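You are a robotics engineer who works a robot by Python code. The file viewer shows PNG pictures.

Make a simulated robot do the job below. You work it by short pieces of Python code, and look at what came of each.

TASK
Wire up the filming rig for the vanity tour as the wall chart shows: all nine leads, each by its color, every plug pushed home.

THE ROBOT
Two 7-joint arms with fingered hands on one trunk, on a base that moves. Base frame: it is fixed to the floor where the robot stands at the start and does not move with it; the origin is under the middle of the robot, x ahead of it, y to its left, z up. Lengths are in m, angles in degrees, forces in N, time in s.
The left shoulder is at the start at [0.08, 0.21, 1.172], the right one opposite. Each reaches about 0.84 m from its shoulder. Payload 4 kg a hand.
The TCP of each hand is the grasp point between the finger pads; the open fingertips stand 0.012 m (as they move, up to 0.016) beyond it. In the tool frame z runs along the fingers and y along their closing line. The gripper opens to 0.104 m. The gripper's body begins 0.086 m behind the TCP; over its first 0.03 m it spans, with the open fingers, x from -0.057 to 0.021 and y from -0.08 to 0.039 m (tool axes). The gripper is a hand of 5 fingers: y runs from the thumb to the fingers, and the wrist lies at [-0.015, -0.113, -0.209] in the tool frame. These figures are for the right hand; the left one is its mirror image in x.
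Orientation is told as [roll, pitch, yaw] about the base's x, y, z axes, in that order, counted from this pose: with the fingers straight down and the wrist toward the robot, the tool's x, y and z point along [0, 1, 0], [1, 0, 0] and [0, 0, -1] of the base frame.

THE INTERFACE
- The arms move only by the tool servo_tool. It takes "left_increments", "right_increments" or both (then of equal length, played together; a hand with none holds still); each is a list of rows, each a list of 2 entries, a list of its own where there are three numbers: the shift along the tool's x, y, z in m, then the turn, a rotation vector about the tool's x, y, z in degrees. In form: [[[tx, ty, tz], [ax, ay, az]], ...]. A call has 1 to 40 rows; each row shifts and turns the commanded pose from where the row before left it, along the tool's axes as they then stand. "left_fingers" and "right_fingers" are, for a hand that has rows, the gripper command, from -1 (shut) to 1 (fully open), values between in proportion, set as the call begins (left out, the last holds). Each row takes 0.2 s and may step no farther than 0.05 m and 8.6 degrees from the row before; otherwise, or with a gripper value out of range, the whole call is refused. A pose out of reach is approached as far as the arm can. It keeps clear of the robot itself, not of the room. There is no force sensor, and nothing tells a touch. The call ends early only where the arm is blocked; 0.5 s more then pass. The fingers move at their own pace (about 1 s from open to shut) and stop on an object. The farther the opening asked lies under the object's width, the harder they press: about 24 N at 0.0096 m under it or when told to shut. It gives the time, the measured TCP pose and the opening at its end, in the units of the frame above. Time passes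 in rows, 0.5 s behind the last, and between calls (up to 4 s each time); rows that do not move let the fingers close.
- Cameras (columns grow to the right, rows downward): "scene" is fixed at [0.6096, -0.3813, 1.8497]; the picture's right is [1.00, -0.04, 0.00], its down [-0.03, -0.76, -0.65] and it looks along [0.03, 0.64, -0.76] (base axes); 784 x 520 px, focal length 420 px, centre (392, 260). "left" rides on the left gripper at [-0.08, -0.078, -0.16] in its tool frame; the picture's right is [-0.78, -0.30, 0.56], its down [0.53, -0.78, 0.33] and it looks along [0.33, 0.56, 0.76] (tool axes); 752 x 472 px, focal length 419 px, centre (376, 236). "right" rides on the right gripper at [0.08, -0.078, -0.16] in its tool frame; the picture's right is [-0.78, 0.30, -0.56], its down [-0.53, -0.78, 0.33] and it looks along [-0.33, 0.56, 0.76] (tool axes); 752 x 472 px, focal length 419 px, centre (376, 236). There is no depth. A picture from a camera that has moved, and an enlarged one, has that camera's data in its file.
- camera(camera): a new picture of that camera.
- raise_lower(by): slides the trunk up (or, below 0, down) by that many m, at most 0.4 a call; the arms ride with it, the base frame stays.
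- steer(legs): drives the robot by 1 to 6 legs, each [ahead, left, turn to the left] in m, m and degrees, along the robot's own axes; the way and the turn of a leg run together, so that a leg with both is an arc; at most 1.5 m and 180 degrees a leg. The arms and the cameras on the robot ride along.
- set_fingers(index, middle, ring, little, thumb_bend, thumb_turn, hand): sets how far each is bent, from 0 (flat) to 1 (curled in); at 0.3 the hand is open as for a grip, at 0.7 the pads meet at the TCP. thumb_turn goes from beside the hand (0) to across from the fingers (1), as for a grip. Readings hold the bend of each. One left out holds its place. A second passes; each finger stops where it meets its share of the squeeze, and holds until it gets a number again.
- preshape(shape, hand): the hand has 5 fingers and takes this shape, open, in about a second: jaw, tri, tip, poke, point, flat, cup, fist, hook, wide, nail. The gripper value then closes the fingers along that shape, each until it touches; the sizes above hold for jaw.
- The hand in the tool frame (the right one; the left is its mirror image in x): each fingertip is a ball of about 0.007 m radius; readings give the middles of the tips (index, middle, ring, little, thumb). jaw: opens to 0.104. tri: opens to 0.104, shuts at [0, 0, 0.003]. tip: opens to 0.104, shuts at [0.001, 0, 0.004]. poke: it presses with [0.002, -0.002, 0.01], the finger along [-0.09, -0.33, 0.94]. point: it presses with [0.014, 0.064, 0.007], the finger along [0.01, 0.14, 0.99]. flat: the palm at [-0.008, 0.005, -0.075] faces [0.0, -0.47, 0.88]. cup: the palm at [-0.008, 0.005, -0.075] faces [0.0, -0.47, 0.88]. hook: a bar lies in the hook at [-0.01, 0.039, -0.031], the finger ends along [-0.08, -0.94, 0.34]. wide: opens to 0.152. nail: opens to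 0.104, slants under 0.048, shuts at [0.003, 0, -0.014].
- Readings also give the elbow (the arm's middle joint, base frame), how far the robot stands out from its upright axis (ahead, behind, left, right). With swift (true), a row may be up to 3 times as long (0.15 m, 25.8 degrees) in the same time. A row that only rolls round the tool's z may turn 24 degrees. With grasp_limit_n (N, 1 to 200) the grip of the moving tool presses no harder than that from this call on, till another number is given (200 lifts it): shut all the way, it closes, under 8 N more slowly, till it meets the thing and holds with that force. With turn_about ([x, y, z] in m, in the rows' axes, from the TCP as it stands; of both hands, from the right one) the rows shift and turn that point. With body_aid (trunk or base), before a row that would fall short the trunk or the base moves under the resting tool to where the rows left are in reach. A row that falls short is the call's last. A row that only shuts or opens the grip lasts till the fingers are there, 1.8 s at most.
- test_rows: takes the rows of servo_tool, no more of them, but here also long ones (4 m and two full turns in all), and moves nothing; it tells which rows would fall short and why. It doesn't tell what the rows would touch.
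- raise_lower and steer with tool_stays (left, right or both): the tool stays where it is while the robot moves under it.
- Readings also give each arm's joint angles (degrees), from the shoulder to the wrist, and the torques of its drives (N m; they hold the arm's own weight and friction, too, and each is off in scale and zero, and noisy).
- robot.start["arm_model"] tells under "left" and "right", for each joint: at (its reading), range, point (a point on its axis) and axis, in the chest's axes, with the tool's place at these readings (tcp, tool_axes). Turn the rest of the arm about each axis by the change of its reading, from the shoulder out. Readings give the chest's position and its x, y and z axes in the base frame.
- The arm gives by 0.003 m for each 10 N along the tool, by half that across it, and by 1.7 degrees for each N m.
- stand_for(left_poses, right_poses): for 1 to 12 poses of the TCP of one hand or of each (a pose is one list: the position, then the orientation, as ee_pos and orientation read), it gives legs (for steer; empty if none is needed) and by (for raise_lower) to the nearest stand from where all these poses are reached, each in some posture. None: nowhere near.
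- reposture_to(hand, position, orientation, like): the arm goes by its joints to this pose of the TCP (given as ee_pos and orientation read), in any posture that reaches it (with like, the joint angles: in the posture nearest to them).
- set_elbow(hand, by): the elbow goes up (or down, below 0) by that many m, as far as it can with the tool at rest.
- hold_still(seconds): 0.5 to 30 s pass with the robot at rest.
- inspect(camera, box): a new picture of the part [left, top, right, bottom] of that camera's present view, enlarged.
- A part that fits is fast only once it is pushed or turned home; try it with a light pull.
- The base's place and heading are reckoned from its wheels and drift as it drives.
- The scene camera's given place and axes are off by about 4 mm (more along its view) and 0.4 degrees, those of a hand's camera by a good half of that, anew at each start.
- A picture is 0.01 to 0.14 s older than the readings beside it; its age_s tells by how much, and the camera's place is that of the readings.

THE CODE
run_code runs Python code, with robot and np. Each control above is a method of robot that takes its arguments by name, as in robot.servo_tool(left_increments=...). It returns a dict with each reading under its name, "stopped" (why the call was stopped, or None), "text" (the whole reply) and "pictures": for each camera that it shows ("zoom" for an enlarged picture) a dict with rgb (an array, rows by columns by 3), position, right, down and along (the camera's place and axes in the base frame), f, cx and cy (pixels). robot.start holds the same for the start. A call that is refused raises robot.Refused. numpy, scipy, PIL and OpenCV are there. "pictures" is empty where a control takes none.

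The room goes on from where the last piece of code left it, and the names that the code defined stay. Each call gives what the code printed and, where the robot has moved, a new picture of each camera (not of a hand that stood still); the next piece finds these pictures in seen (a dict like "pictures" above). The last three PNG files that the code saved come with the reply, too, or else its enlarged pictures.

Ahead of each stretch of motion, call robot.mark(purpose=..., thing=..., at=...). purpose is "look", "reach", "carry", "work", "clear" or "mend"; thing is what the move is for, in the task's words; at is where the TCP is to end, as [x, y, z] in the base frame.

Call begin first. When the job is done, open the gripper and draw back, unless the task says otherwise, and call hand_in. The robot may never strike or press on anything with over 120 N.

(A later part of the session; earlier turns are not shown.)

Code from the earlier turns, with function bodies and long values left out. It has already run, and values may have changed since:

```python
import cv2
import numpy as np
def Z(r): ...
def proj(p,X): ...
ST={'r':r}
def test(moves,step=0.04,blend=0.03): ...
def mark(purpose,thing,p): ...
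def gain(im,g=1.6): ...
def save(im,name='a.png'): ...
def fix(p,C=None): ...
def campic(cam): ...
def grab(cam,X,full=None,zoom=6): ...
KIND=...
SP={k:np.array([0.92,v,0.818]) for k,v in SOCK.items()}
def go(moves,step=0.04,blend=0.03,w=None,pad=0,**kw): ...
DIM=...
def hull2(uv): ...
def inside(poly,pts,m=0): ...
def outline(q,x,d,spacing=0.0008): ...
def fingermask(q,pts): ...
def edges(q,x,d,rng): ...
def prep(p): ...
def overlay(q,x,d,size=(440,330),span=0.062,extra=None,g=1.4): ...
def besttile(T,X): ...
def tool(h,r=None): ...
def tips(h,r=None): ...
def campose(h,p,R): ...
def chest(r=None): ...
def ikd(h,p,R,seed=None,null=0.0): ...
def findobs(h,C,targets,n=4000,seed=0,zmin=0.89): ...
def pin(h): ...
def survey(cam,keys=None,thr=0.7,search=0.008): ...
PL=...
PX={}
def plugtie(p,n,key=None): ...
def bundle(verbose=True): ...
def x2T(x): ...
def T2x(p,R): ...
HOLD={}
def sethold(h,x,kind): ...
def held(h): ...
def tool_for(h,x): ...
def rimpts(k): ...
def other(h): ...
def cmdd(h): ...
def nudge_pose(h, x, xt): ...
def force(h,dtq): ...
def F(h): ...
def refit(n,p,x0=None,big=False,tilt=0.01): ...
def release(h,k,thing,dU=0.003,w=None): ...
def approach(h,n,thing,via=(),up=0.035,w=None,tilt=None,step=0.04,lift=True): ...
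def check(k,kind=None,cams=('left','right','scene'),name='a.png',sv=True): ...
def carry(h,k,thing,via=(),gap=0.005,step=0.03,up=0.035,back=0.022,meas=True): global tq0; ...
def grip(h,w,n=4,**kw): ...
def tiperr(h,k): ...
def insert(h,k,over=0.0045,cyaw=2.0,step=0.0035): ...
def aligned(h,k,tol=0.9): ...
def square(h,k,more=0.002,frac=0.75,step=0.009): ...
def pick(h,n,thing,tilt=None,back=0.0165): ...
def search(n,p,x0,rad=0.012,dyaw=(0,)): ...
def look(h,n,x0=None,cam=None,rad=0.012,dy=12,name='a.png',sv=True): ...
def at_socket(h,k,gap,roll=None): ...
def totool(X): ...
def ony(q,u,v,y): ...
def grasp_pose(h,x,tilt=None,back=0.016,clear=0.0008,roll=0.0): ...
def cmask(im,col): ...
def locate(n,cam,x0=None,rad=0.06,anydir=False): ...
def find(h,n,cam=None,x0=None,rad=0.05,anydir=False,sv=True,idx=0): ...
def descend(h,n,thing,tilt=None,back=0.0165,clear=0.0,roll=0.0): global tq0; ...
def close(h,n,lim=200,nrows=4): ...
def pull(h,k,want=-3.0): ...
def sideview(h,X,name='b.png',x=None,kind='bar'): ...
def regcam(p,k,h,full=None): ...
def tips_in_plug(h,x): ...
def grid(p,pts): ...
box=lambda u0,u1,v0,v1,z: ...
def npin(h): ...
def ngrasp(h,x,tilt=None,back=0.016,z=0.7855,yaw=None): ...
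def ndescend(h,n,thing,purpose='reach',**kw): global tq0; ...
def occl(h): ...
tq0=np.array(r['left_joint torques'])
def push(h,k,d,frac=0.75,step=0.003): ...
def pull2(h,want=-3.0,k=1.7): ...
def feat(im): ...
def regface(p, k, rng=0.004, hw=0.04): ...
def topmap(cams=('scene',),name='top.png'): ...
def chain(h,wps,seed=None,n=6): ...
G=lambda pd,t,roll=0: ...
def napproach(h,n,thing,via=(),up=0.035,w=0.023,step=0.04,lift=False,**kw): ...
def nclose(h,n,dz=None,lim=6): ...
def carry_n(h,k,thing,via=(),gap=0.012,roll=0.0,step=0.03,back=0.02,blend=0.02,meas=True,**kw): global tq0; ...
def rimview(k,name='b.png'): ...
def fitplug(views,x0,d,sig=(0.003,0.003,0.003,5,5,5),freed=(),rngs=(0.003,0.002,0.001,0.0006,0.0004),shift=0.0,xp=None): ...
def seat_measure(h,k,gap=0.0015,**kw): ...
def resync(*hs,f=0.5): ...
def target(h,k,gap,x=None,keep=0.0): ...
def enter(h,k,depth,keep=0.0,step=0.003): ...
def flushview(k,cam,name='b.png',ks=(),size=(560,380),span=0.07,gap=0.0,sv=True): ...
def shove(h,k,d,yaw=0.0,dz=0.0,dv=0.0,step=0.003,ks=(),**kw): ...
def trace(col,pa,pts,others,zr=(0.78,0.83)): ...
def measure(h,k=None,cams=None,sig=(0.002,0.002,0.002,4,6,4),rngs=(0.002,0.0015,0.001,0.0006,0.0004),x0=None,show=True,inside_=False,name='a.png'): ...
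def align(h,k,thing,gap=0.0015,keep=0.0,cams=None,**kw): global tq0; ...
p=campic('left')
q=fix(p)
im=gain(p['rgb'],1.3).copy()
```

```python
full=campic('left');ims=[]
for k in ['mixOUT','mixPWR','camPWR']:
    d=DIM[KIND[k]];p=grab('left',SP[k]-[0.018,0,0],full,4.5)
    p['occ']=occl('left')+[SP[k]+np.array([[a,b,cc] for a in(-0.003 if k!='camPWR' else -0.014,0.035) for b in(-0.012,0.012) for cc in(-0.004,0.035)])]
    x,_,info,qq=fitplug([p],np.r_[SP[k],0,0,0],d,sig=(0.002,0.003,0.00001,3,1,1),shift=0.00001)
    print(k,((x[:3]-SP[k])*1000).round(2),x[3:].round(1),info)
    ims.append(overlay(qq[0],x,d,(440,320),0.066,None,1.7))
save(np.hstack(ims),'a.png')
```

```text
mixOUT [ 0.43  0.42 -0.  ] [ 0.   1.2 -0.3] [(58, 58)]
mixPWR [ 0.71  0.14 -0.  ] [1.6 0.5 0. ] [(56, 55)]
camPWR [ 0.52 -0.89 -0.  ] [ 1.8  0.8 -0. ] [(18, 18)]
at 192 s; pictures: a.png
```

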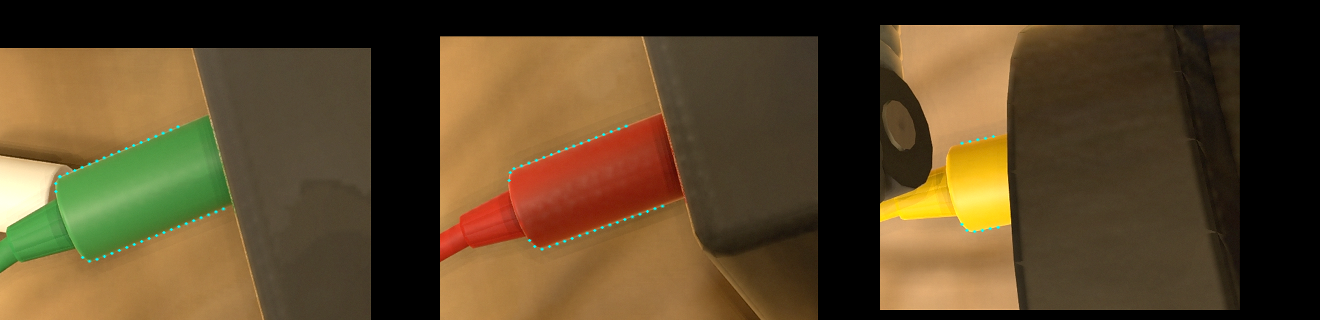

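```python
ST['x']=ST['x']+np.array([-0.0004,0.0005,-0.0002,0,0,0]);sethold('left',ST['x'],HOLD['left'][2])
mark('work','green lead, camera SOUND plug',tool('left')[0]+[0.016,0,0])
x=enter('left','camSND',0.005)
flushview('camSND','right',name='c.png',ks=('camPWR',),gap=0.0085)
```

```text
left rows 8 at [0.8894 0.0786 0.8088] err mm [-1.5  0.3  1.8] deg [ 0.05  0.09 -0.07] w 0.0068 q [36, 41, 26, 65, -26, -94, 81] elb z 0.9568
F [ 3.2  0.8 -0. ]
 left reg None mm (none) right reg [-0.8  0.5] mm (face 0.60)
plug [  0.9103   0.0837   0.8206   1.0172   0.2168 -43.4656] [(71, 50), (16, 16)] vs guess [ 0.3 -0.4  0.4  1.   0.2  3.9]
  tip - socket mm [ 3.84 -0.17  0.43] body gap 9.66
[[-24.1, 8.6, 3.5], [-19.5, -12.4, -1.0]]
camSND right reg 0.6
at 195 s; pictures: scene, left, b.png, c.png
```

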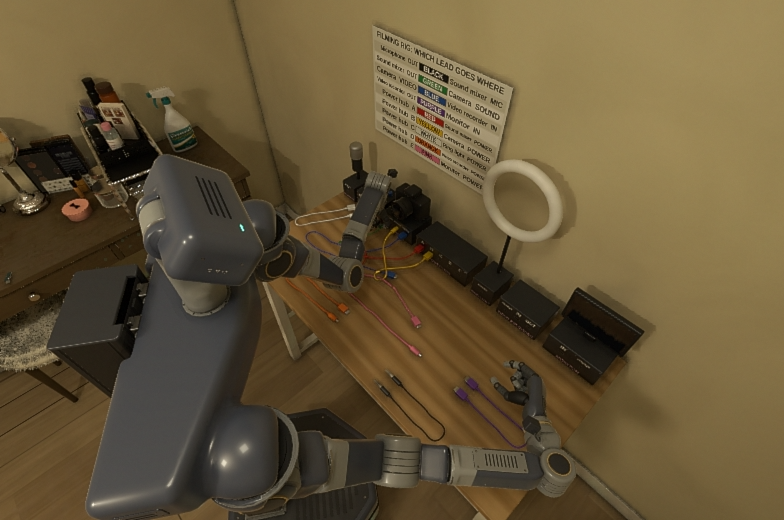

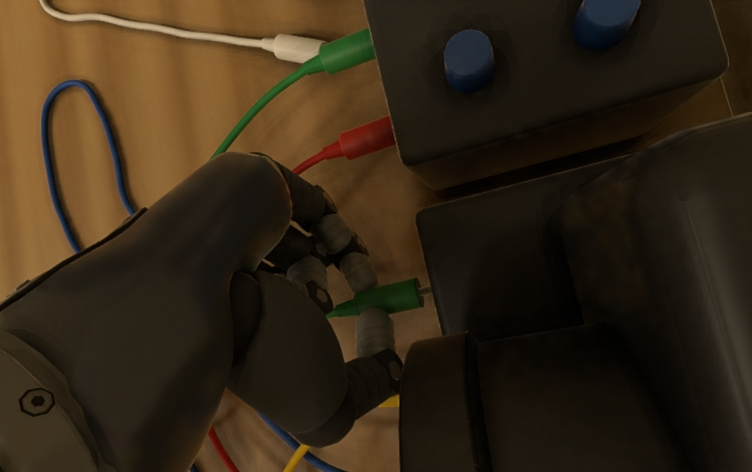

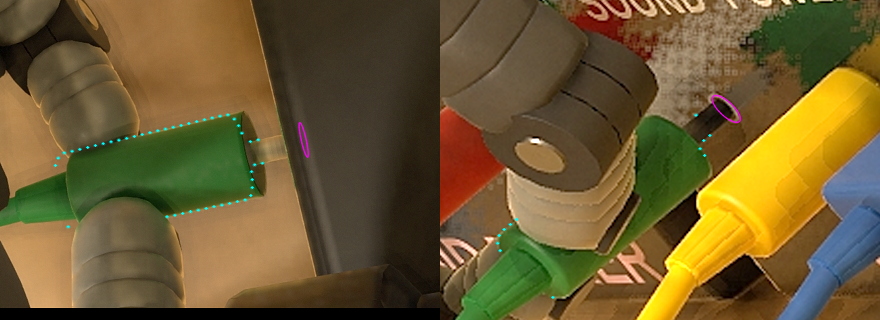

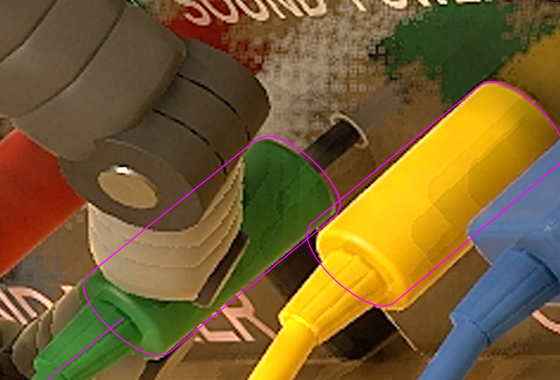

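```python
r=shove('left','camSND',0.0155,1.0,0.0008,ks=('camPWR',),w={'left':0.0},grasp_limit_n=200)
```

```text
left rows 8 at [0.9021 0.0783 0.8087] err mm [-4.4  0.5  0.9] deg [0.19 0.32 0.04] w 0.0051 q [36, 44, 25, 61, -28, -93, 83] elb z 0.9666
F [12.5  1.3  1.4] tips [[0.8992, 0.0929, 0.8166], [0.9029, 0.0733, 0.8274]]
camSND right reg 0.44
at 196 s; pictures: scene, left, b.png
```

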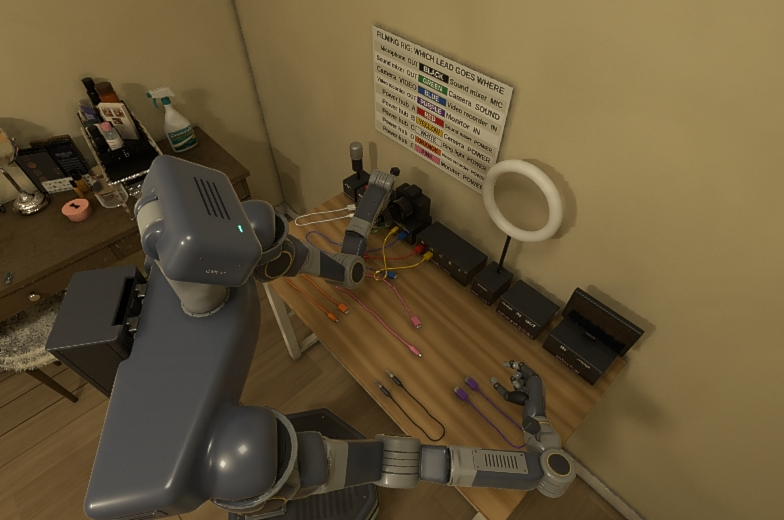

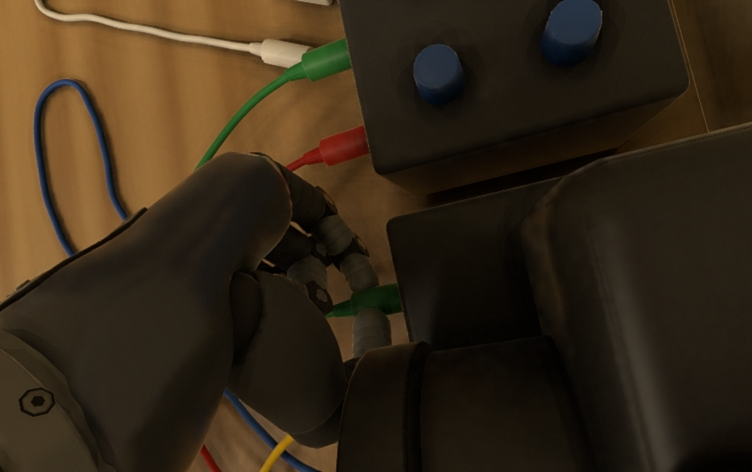

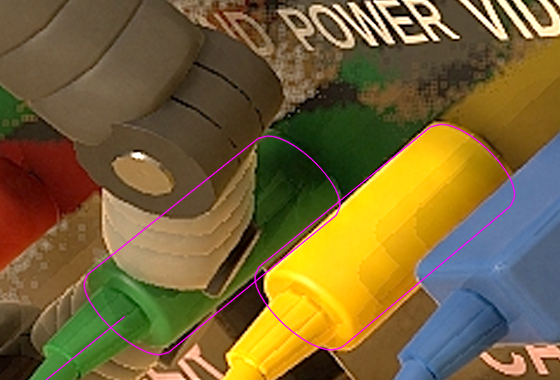

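```python
pull2('left',-3.5,1.55)
flushview('camSND','right',name='c.png',ks=('camPWR',))
```

```text
left rows 5 at [0.8999 0.0788 0.8079] err mm [3.7 1.  0.1] deg [ 0.29 -0.03 -0.08] w 0.0048 q [36, 42, 25, 64, -27, -94, 82] elb z 0.9579
pull F [-4.8 -0.9  1.3]
camSND right reg 0.42
at 198 s; pictures: scene, c.png
```

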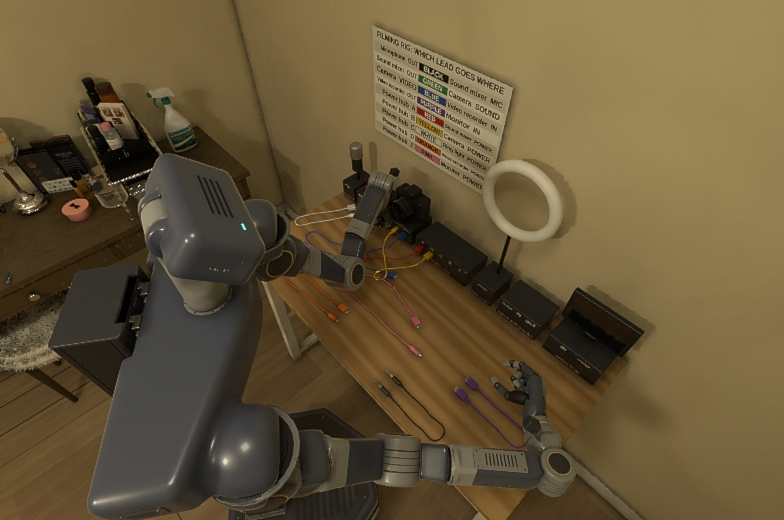

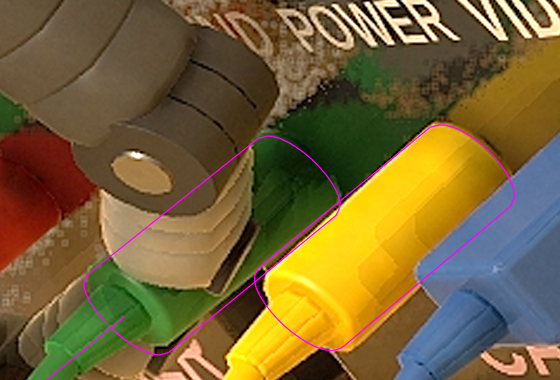

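```python
r=release('left','camSND','green lead, camera SOUND plug',dU=0.003,w=0.022)
p,R=cmdd('left')
print(PX['whiteU'],PX['whiteB'],PL)
```

```text
left rows 1 at [0.8975 0.0768 0.8062] err mm [-1.7 -1.1 -1.6] deg [0.37 0.08 0.08] w 0.0225 q [36, 43, 25, 63, -27, -94, 83] elb z 0.9579
[  0.9032   0.2523   0.7865 -29.6503  -0.      -0.0001] [  0.8827   0.2158   0.7865 -29.4297  -0.      -0.    ] {'whiteU': ('usb', [0.901, 0.25, -30]), 'whiteB': ('bar', [0.882, 0.213, -30]), 'redU': ('usb', [0.808, 0.19, 0]), 'redB': ('bar', [0.785, 0.136, 3]), 'blue1': ('hdmi', [0.823, -0.07, -68]), 'blue2': ('hdmi', [0.784, -0.086, -68]), 'yellowU': ('usb', [0.8653, -0.1976, -17.5]), 'yellowB': ('bar', [0.8542, -0.2383, -17.5]), 'green1': ('jack', [0.824, -0.453, -102]), 'green2': ('jack', [0.784, -0.443, -102]), 'pinkU': ('usb', [0.686, -0.332, -90]), 'pinkB': ('bar', [0.644, -0.333, -90]), 'orangeU': ('usb', [0.588, -0.084, -90]), 'orangeB': ('bar', [0.545, -0.088, -88]), 'purple1': ('hdmi', [0.686, -0.477, 90]), 'purple2': ('hdmi', [0.644, -0.477, 90]), 'black1': ('big', [0.546, -0.333, 90]), 'black2': ('big', [0.504, -0.333, 90])}
at 199 s; pictures: scene, left
```

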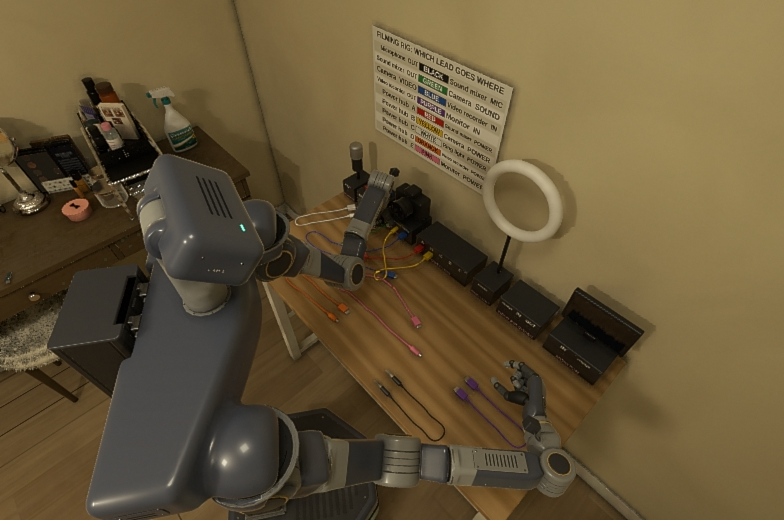

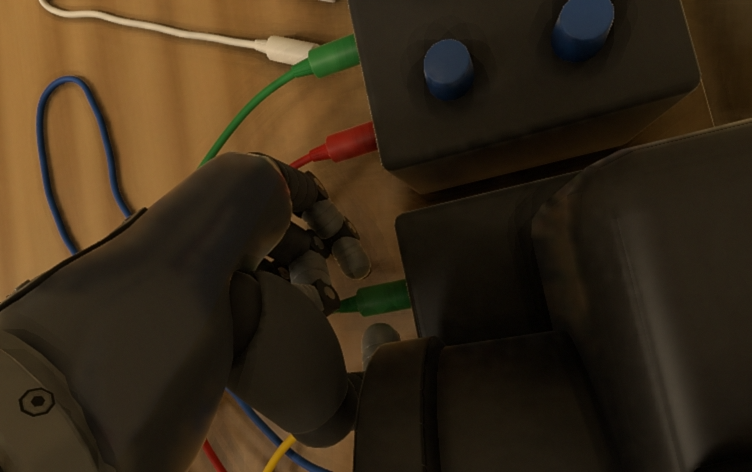

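```python
resync('left');p,R=cmdd('left')
pg,Rg=grasp_pose('left',PX['whiteU'])
print(pg,Rg)
wps=[(p+[-0.008,0.012,0.026],R),(p+[-0.03,0.03,0.06],R),(pg+[-0.05,-0.02,0.115],Rg)]
q,_,_=chain('left',wps+[(pg+[0,0,0.035],Rg),(pg,Rg)])
```

```text
[0.8868 0.2628 0.7909] [[-0.7119  0.4947  0.4985]
 [ 0.4052  0.8691 -0.2838]
 [-0.5736  0.     -0.8192]]
[0.89  0.089 0.833] [ 37.  44.  25.  66. -28. -97.  80.] 0.0 elb [ 0.61 -0.08  0.97] wr [0.85 0.07 1.07]
[0.868 0.107 0.867] [  39.   44.   25.   73.  -28. -103.   75.] 0.0001 elb [ 0.61 -0.07  0.97] wr [0.83 0.08 1.1 ]
[0.837 0.243 0.906] [ 60.  31.  30.  87.  12. -74.  14.] 0.0001 elb [ 0.54 -0.03  0.93] wr [0.67 0.21 1.07]
[0.887 0.263 0.826] [ 61.  34.  30.  66.  13. -56.   9.] 0.0 elb [ 0.55 -0.02  0.94] wr [0.72 0.23 0.99]
[0.887 0.263 0.791] [ 61.  33.  30.  61.  15. -50.   6.] 0.0001 elb [ 0.55 -0.02  0.93] wr [0.72 0.23 0.95]
at 199 s; pictures: none, as the robot has not moved
```

```python
mark('reach','white lead, USB plug',pg)
r=go({'left':wps},step=0.04,blend=0.02)
r=robot.preshape(shape='tip',hand='left');ST['r']=r
r=go({'left':[(pg+[-0.01,0,0.06],Rg),(pg+[0,0,0.035],Rg)]},w={'left':0.031},step=0.025,blend=0.02,pad=0,grasp_limit_n=200)
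im=find('left','whiteU',rad=0.03)
```

```text
left rows 12 at [0.8371 0.2437 0.9066] err mm [0.3 0.9 0.7] deg [-0.14 -0.04  0.09] w 0.0225 q [61, 31, 29, 88, 13, -74, 14] elb z 0.9288
left rows 7 at [0.8877 0.2618 0.8278] err mm [ 0.8 -1.   1.9] deg [-0.19 -0.12  0.19] w 0.0274 q [61, 34, 29, 66, 14, -56, 10] elb z 0.9348
whiteU left blobs [([0.894, 0.263], -30, 402)]
whiteU left [  0.9033   0.253  -29.5594] [(78, 74)] shift [-2.7 -3.2] 0.1
at 205 s; pictures: scene, left, a.png
```

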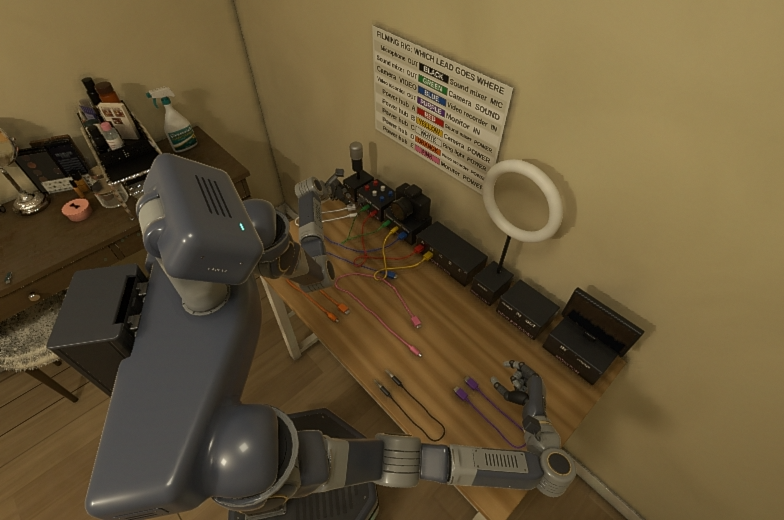

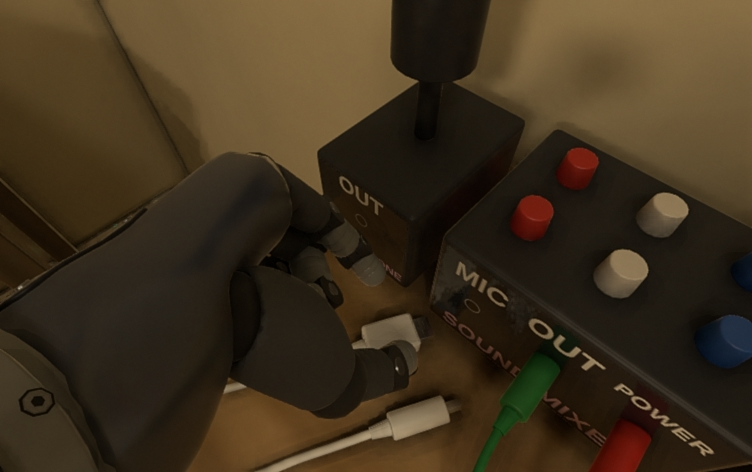

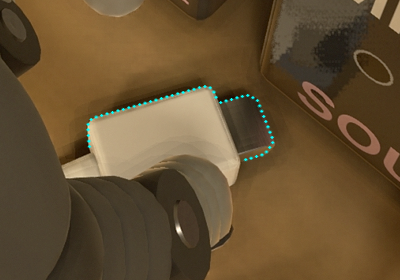

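```python
r=descend('left','whiteU','white lead, USB plug')
x=close('left','whiteU')
print(tips_in_plug('left',x))
topmap()
```

```text
left rows 5 at [0.8867 0.2649 0.793 ] err mm [0.2 1.2 2.9] deg [-0.23 -0.21  0.1 ] w 0.029 q [62, 33, 29, 61, 16, -50, 6] elb z 0.9367
tips [[0.8993, 0.2827, 0.7895], [0.8758, 0.2441, 0.7911]] F [ 1.4 -0.  -3.7]
left width 0.0112 tips [[0.8949, 0.273, 0.7876], [0.8808, 0.2506, 0.7893]] None

plug [  0.9036   0.2512   0.7868 -30.0386   0.0368  -0.4873] [(95, 80)] vs guess [ 0.3 -1.7  0.3 -0.5  0.  -0.5]
[[-18.4  14.5   0.9]
 [-19.5 -12.    2.4]]
at 207 s; pictures: scene, left, g.png, top.png
```

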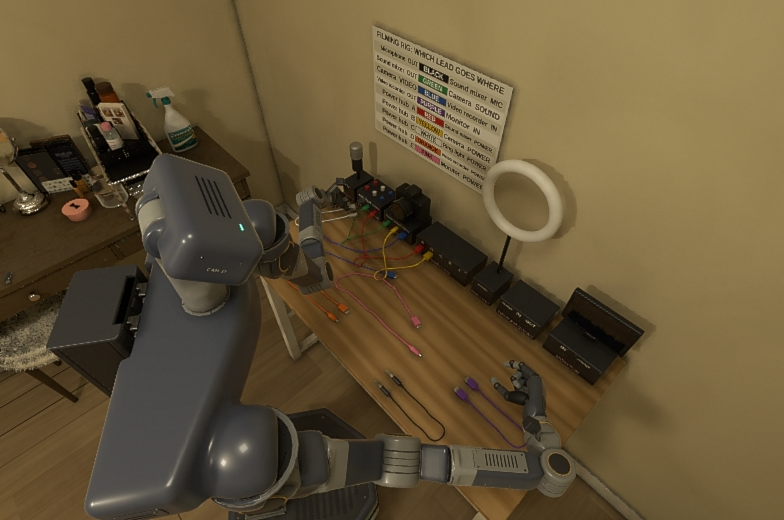

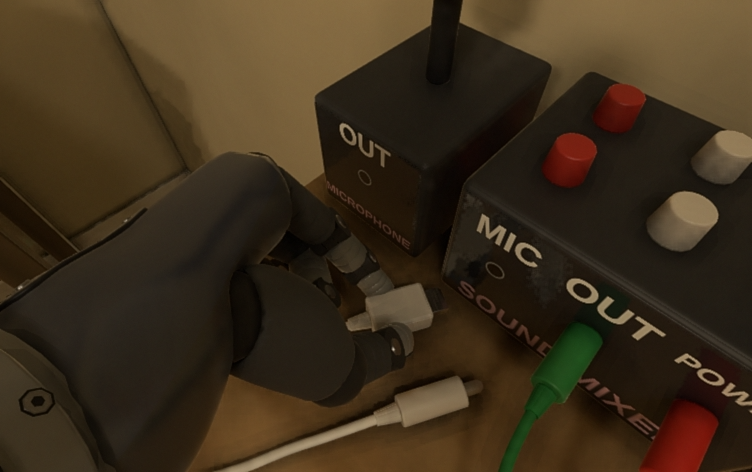

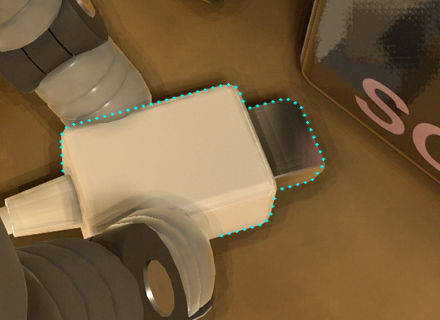

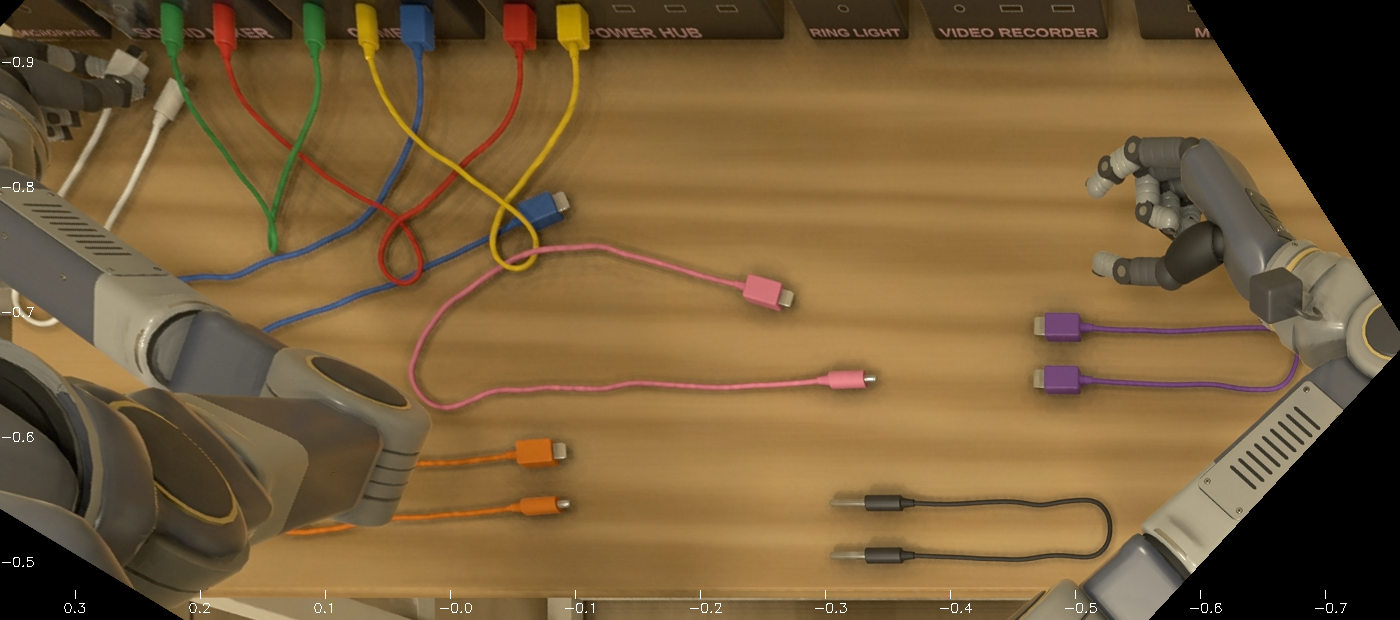

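```python
resync('left');p,R=tool('left')
wA=[(p+[-0.012,0.007,0.04],R),(np.array([0.84,0.28,0.95]),G(-25,42)),(np.array([0.82,0.27,1.15]),G(-10,68)),(np.array([0.82,0.25,1.33]),G(0,85))]
wB=[(np.array([0.83,0.0,1.35]),G(-20,85)),(np.array([0.83,-0.25,1.35]),G(-40,85)),(np.array([0.82,-0.43,1.33]),G(-45,82))]
s=chain('left',wA+wB)
t=test({'left':wA})
```

```text
[0.874 0.272 0.831] [ 63.  34.  29.  67.  14. -57.   8.] 0.0001 elb [ 0.55 -0.01  0.94] wr [0.7  0.24 0.99]
[0.84 0.28 0.95] [ 64.  37.  31.  85.  15. -75.  17.] 0.0 elb [ 0.56 -0.    0.95] wr [0.65 0.24 1.1 ]
[0.82 0.27 1.15] [ 59.  47.  36. 105.  13. -83.  42.] 0.0 elb [0.6  0.   0.98] wr [0.6  0.19 1.21]
[0.82 0.25 1.33] [ 54.  67.  29. 107.  -5. -84.  61.] 0.0 elb [0.66 0.01 1.07] wr [0.61 0.14 1.33]
[0.83 0.   1.35] [  32.   69.   13.  124.  -14. -103.   72.] 0.0 elb [ 0.68 -0.09  1.07] wr [ 0.59 -0.03  1.35]
[ 0.83 -0.25  1.35] [   7.   66.   -7.  119.  -25. -101.   91.] 0.0 elb [ 0.65 -0.19  1.06] wr [ 0.6  -0.2   1.35]
[ 0.82 -0.43  1.33] [ -9.  67. -19.  97. -37. -95. 109.] 0.0 elb [ 0.62 -0.26  1.06] wr [ 0.59 -0.36  1.34]
17 rows: every row is in reach
left fingertips at the last pose, as now bent (base frame): [[0.453, 0.735, 1.33], [0.421, 0.686, 1.326], [0.416, 0.678, 1.31], [0.411, 0.672, 1.299], [0.47, 0.714, 1.33]]
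at 207 s; pictures: scene
```

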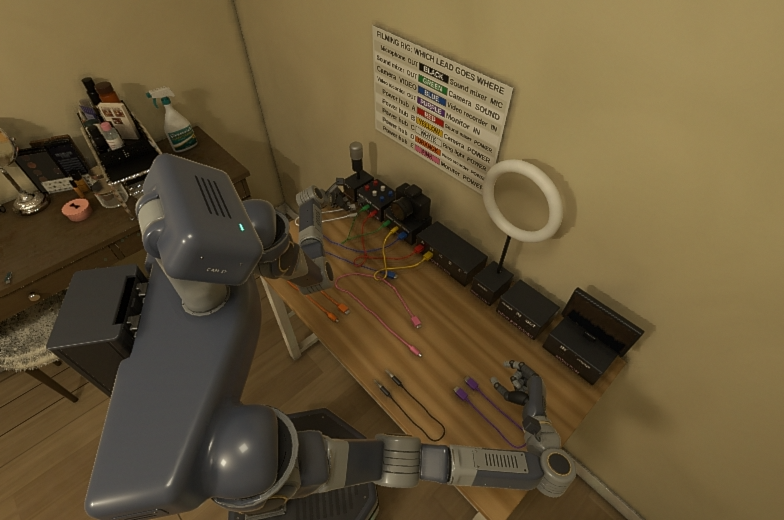

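```python
wA=[(p+[-0.012,0.007,0.04],R),(np.array([0.845,0.28,0.95]),G(-25,42)),(np.array([0.835,0.275,1.15]),G(-10,68)),(np.array([0.845,0.25,1.33]),G(-5,85))]
pt,Rt=tool_for('left',at_socket('left','C',0.005))
mark('carry','white lead, USB plug to power hub C',pt)
r=go({'left':wA},step=0.04,blend=0.04,pad=1)
p_=campic('scene');im=Z(robot.inspect(camera='scene',box=[230,20,490,300]))['rgb'];save(gain(im,1.3),'a.png')
```

```text
left rows 17 at [0.8464 0.2502 1.3301] err mm [1.4 0.2 0.1] deg [ 0.11  0.09 -0.16] w 0.0118 q [55, 70, 31, 101, 0, -82, 58] elb z 1.0713
at 212 s; pictures: scene, left, a.png
```

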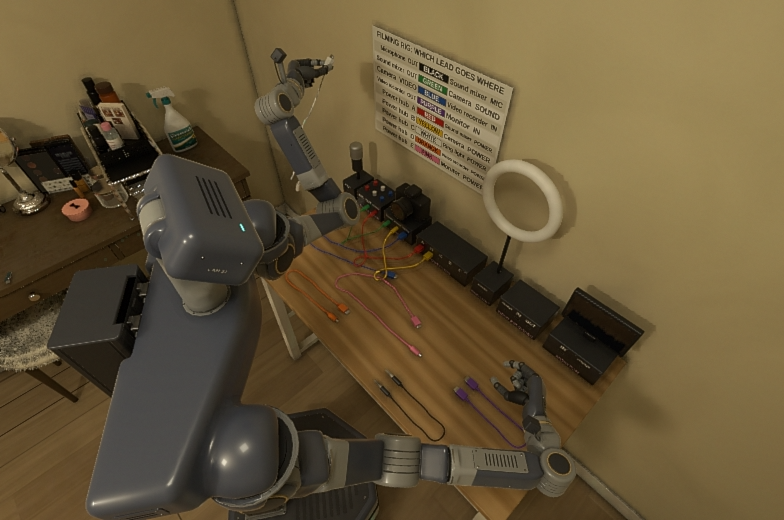

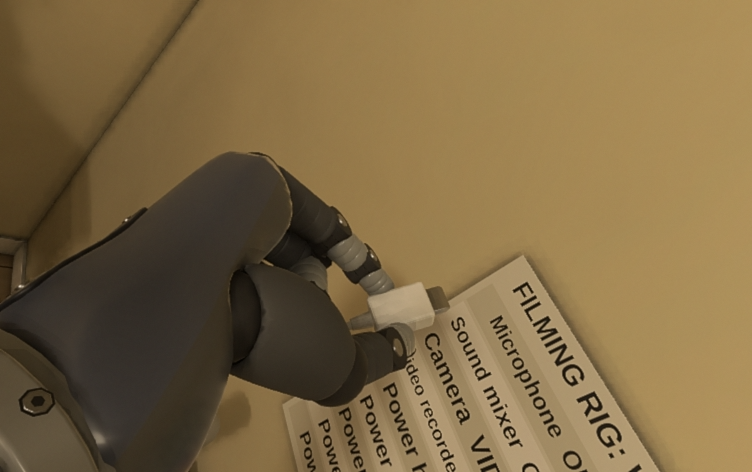

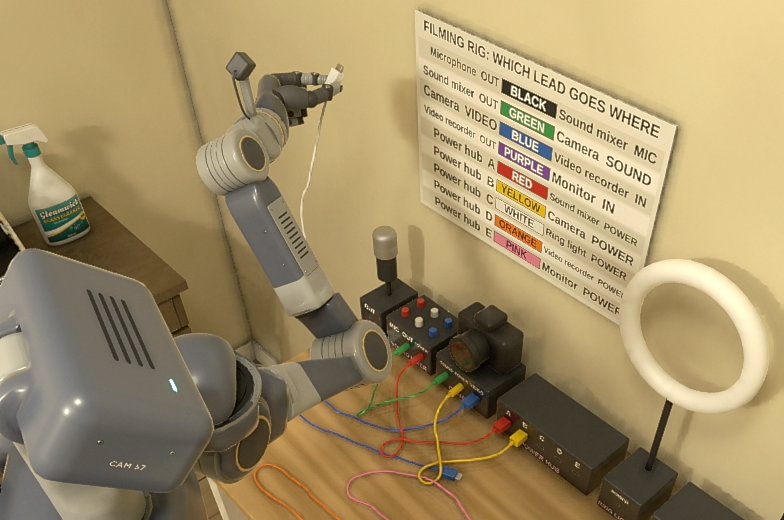

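```python
p_=campic('right');q=fix(p_);im=gain(p_['rgb'],1.2).copy()
for z in (0.78,0.82,0.86,0.9,1.0):
    uv=proj(q,np.array([0.79,0.25,z]));cv2.circle(im,(int(uv[0]),int(uv[1])),2,(255,0,255),1);print(uv)
save(im,'a.png')
g=grab('right',np.array([0.79,0.25,0.86]),p_,3);save(gain(g['rgb'],1.2),'b.png')
```

```text
[ 77.0089 296.8482]
[ 60.8135 281.1699]
[ 43.7455 264.647 ]
[ 25.7326 247.2093]
[-23.9876 199.0768]
at 217 s; pictures: a.png, b.png
```

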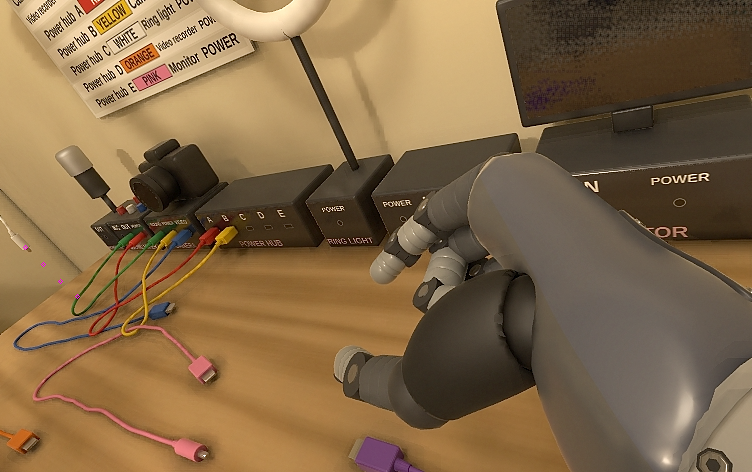

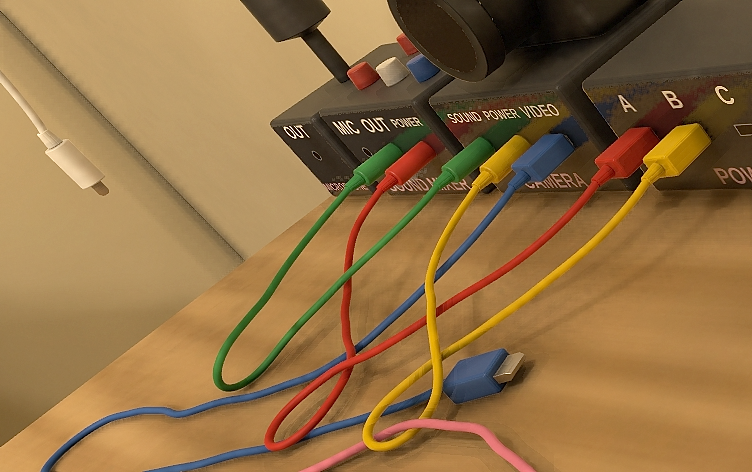

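```python
wB=[(np.array([0.86,0.0,1.33]),G(-20,85)),(np.array([0.86,-0.25,1.32]),G(-35,83)),(np.array([0.85,-0.41,1.29]),G(-38,80))]
wC=[(np.array([0.85,-0.44,1.235]),G(-35,75)),(np.array([0.845,-0.39,1.17]),G(-30,68)),(np.array([0.835,-0.30,1.05]),G(-20,55)),(np.array([0.835,-0.205,0.92]),G(-5,40))]
s=chain('left',wB+wC+[(pt-[0.03,0,-0.01],Rt),(pt,Rt)])
t=test({'left':wB+wC[:1]})
```

```text
[0.86 0.   1.33] [ 29.  64.  15. 121. -14. -95.  73.] 0.0 elb [ 0.67 -0.1   1.04] wr [ 0.62 -0.03  1.33]
[ 0.86 -0.25  1.32] [  4.  61.  -6. 115. -33. -95.  92.] 0.0 elb [ 0.64 -0.2   1.03] wr [ 0.62 -0.22  1.33]
[ 0.85 -0.41  1.29] [-10.  62. -16.  95. -44. -92. 110.] 0.0 elb [ 0.6  -0.25  1.04] wr [ 0.62 -0.37  1.31]
[ 0.85  -0.44   1.235] [-13.  59. -18.  89. -49. -94. 117.] 0.0002 elb [ 0.59 -0.25  1.02] wr [ 0.62 -0.41  1.27]
[ 0.845 -0.39   1.17 ] [-11.  50. -18.  96. -51. -99. 114.] 0.0002 elb [ 0.57 -0.23  0.99] wr [ 0.62 -0.39  1.23]
[ 0.835 -0.3    1.05 ] [  -6.   34.  -16.  103.  -53. -104.  114.] 0.0 elb [ 0.53 -0.17  0.93] wr [ 0.63 -0.35  1.16]
[ 0.835 -0.205  0.92 ] [   0.   23.  -10.   96.  -51. -105.  120.] 0.0 elb [ 0.5  -0.13  0.91] wr [ 0.68 -0.31  1.07]
[ 0.854 -0.153  0.835] [  6.  19.  -6.  85. -48. -96. 126.] 0.0 elb [ 0.48 -0.11  0.9 ] wr [ 0.72 -0.27  1.  ]
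[ 0.884 -0.153  0.825] [  7.  23.  -5.  78. -47. -92. 127.] 0.0001 elb [ 0.5  -0.12  0.91] wr [ 0.75 -0.27  0.99]
21 rows: every row is in reach
left fingertips at the last pose, as now bent (base frame): [[0.935, 0.235, 1.235], [0.873, 0.213, 1.241], [0.862, 0.21, 1.227], [0.855, 0.207, 1.217], [0.937, 0.207, 1.235]]
at 219 s; pictures: scene
```

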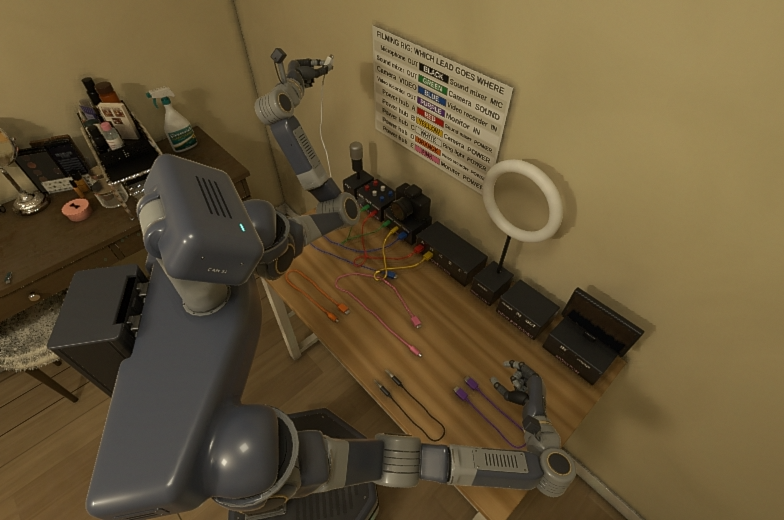

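```python
mark('carry','white lead, USB plug to power hub C',pt)
r=go({'left':wB},step=0.04,blend=0.05)
if not r['stopped']:
    x=carry('left','C','white lead, USB plug to power hub C',via=wC,up=0,step=0.03)
```

```text
left rows 20 at [ 0.851  -0.4087  1.287 ] err mm [ 1.   1.3 -3. ] deg [ 0.12  0.16 -0.26] w 0.0119 q [-10, 61, -16, 97, -44, -92, 110] elb z 1.0358
left rows 23 at [ 0.8827 -0.1538  0.8243] err mm [-1.8 -0.8 -0.3] deg [0.01 0.07 0.06] w 0.012 q [6, 23, -4, 78, -48, -92, 127] elb z 0.9067
 left reg [ 0.5 -0.6] mm (rim 0.96) right reg [-1.2  0.2] mm (rim 0.86)
plug [ 0.9052 -0.1537  0.819   0.3967  2.5793 -1.2544] [(95, 62), (59, 53)] vs guess [ 1.   3.  -0.9  0.3  2.6 -1.3]
  tip - socket mm [-5.79  2.34 -0.84] body gap 14.78
at 230 s; pictures: scene, left, a.png
```

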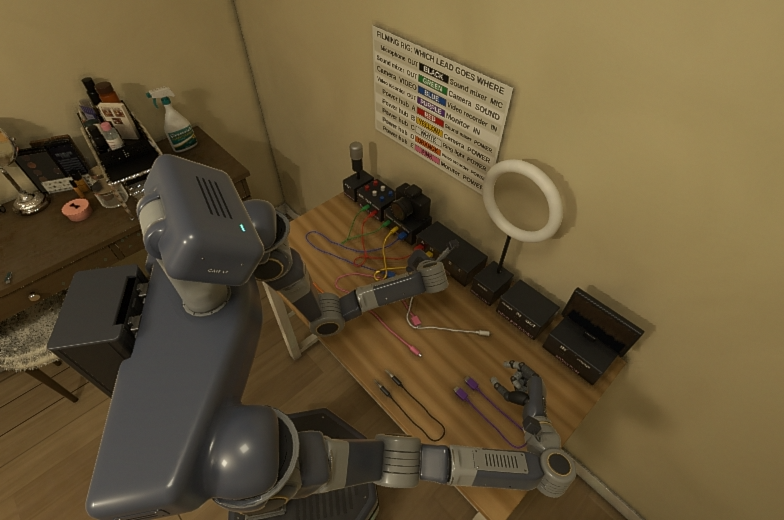

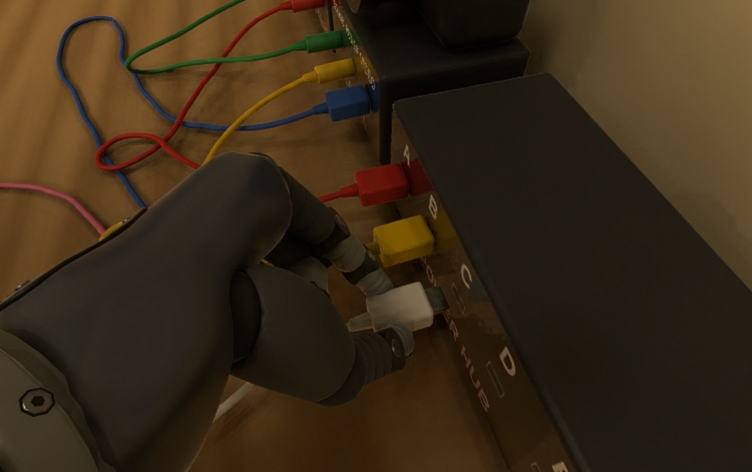

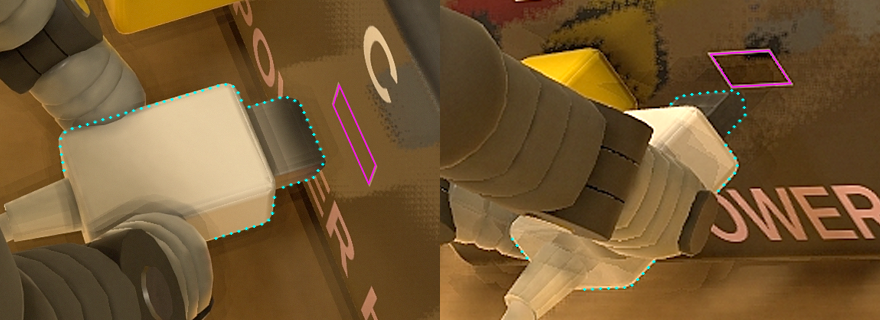

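```python
x=align('left','C','white lead, USB plug into power hub C')
if aligned('left','C'):
    x=insert('left','C',over=0.0055,cyaw=3.5)
```

```text
left rows 5 at [ 0.8885 -0.1554  0.8265] err mm [-0.5 -0.1 -0.3] deg [ 0.15 -0.21  0.27] w 0.012 q [6, 25, -3, 76, -48, -94, 124] elb z 0.9138
 left reg [0.5 0.4] mm (face 0.58) right reg [-1.   0.4] mm (face 0.84)
plug [ 0.9093 -0.1555  0.8212  0.224   0.016  -0.1083] [(93, 81), (56, 53)] vs guess [-0.2  0.5  0.9  0.2  0.  -0.1]
  tip - socket mm [-1.67  0.49  0.91] body gap 10.67
[[-17.8, 14.1, 2.9], [-18.6, -15.9, 2.8]]
at 232 s; pictures: scene, left, a.png
```

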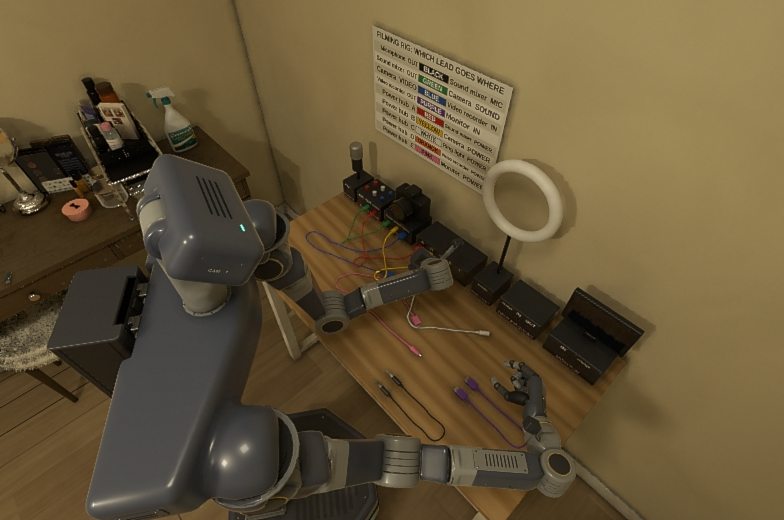

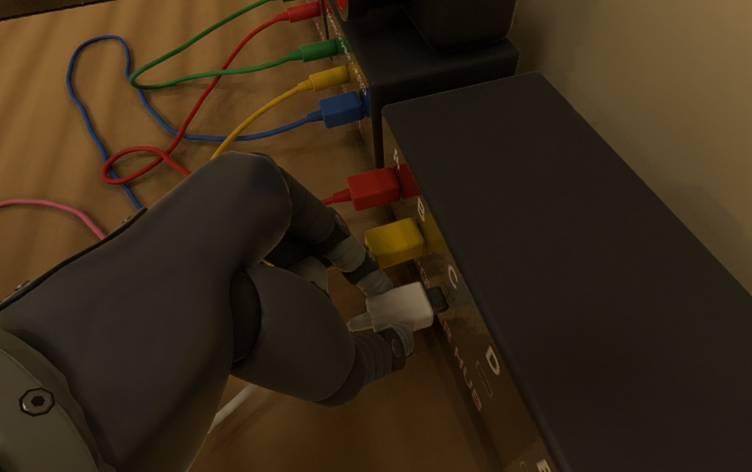

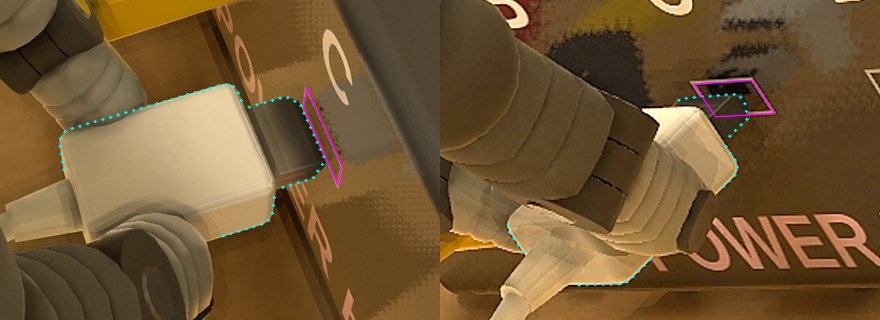

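```python
x=insert('left','C',over=0.0055,cyaw=3.5)
```

```text
left rows 10 at [ 0.8982 -0.1552  0.8264] err mm [-7.1  1.8  0.5] deg [0.22 0.39 0.51] w 0.0105 q [7, 29, -5, 70, -47, -96, 127] elb z 0.9283
F [13.2 -1.5 -1.4]
 left reg None mm (face 0.36) right reg [1.3 2.4] mm (face 0.79)
plug [ 0.9155 -0.1569  0.8208 -2.4506 -0.6279  1.9029] [(65, 58), (38, 38)] vs guess [-3.  -0.9  0.5 -2.5 -0.6  1.9]
  tip - socket mm [ 4.5  -1.27  0.43] body gap 4.49
[[-17.5, 14.8, 2.3], [-16.1, -13.0, 2.4]]
at 234 s; pictures: scene, left, b.png
```

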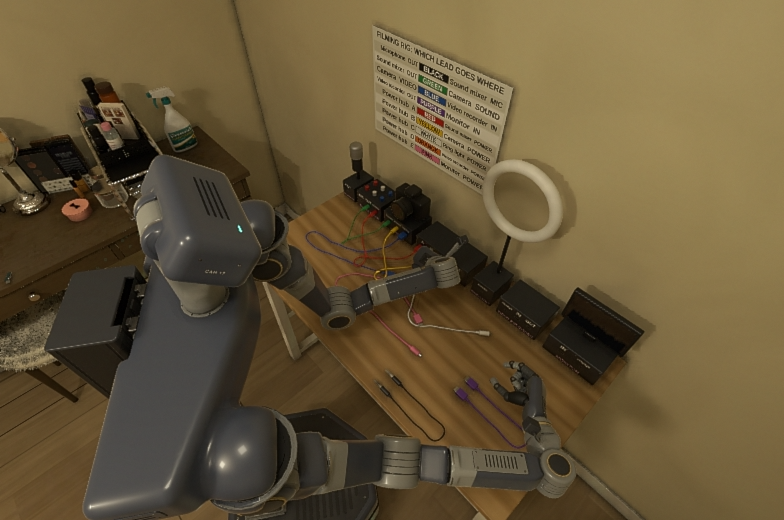

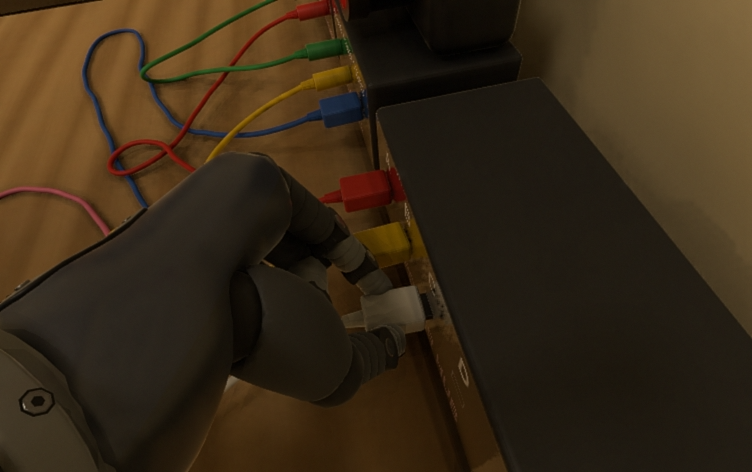

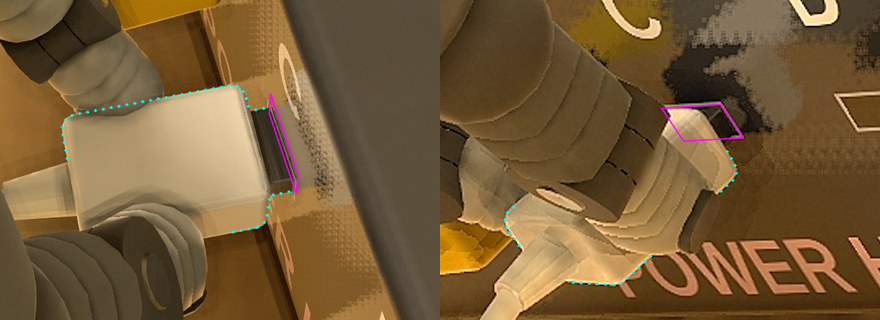

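```python
x=square('left','C')
```

```text
left rows 2 at [ 0.9008 -0.157   0.8269] err mm [-6.3 -0.5  1.6] deg [0.04 0.19 0.15] w 0.0104 q [7, 30, -4, 69, -47, -96, 129] elb z 0.9241
F [11.2 -0.5 -2.9]
 left reg None mm (face 0.33) right reg [1.3 2.6] mm (face 0.77)
plug [ 0.92   -0.1565  0.8205  0.457   0.0756  0.5466] [(52, 35), (39, 39)] vs guess [ 1.5 -0.5  0.3  0.5  0.1  0.5]
  tip - socket mm [ 8.98 -0.46  0.29] body gap 0.02
[[-18.8, 13.5, 3.5], [-17.4, -14.4, 4.1]]
at 235 s; pictures: scene, left, b.png
```

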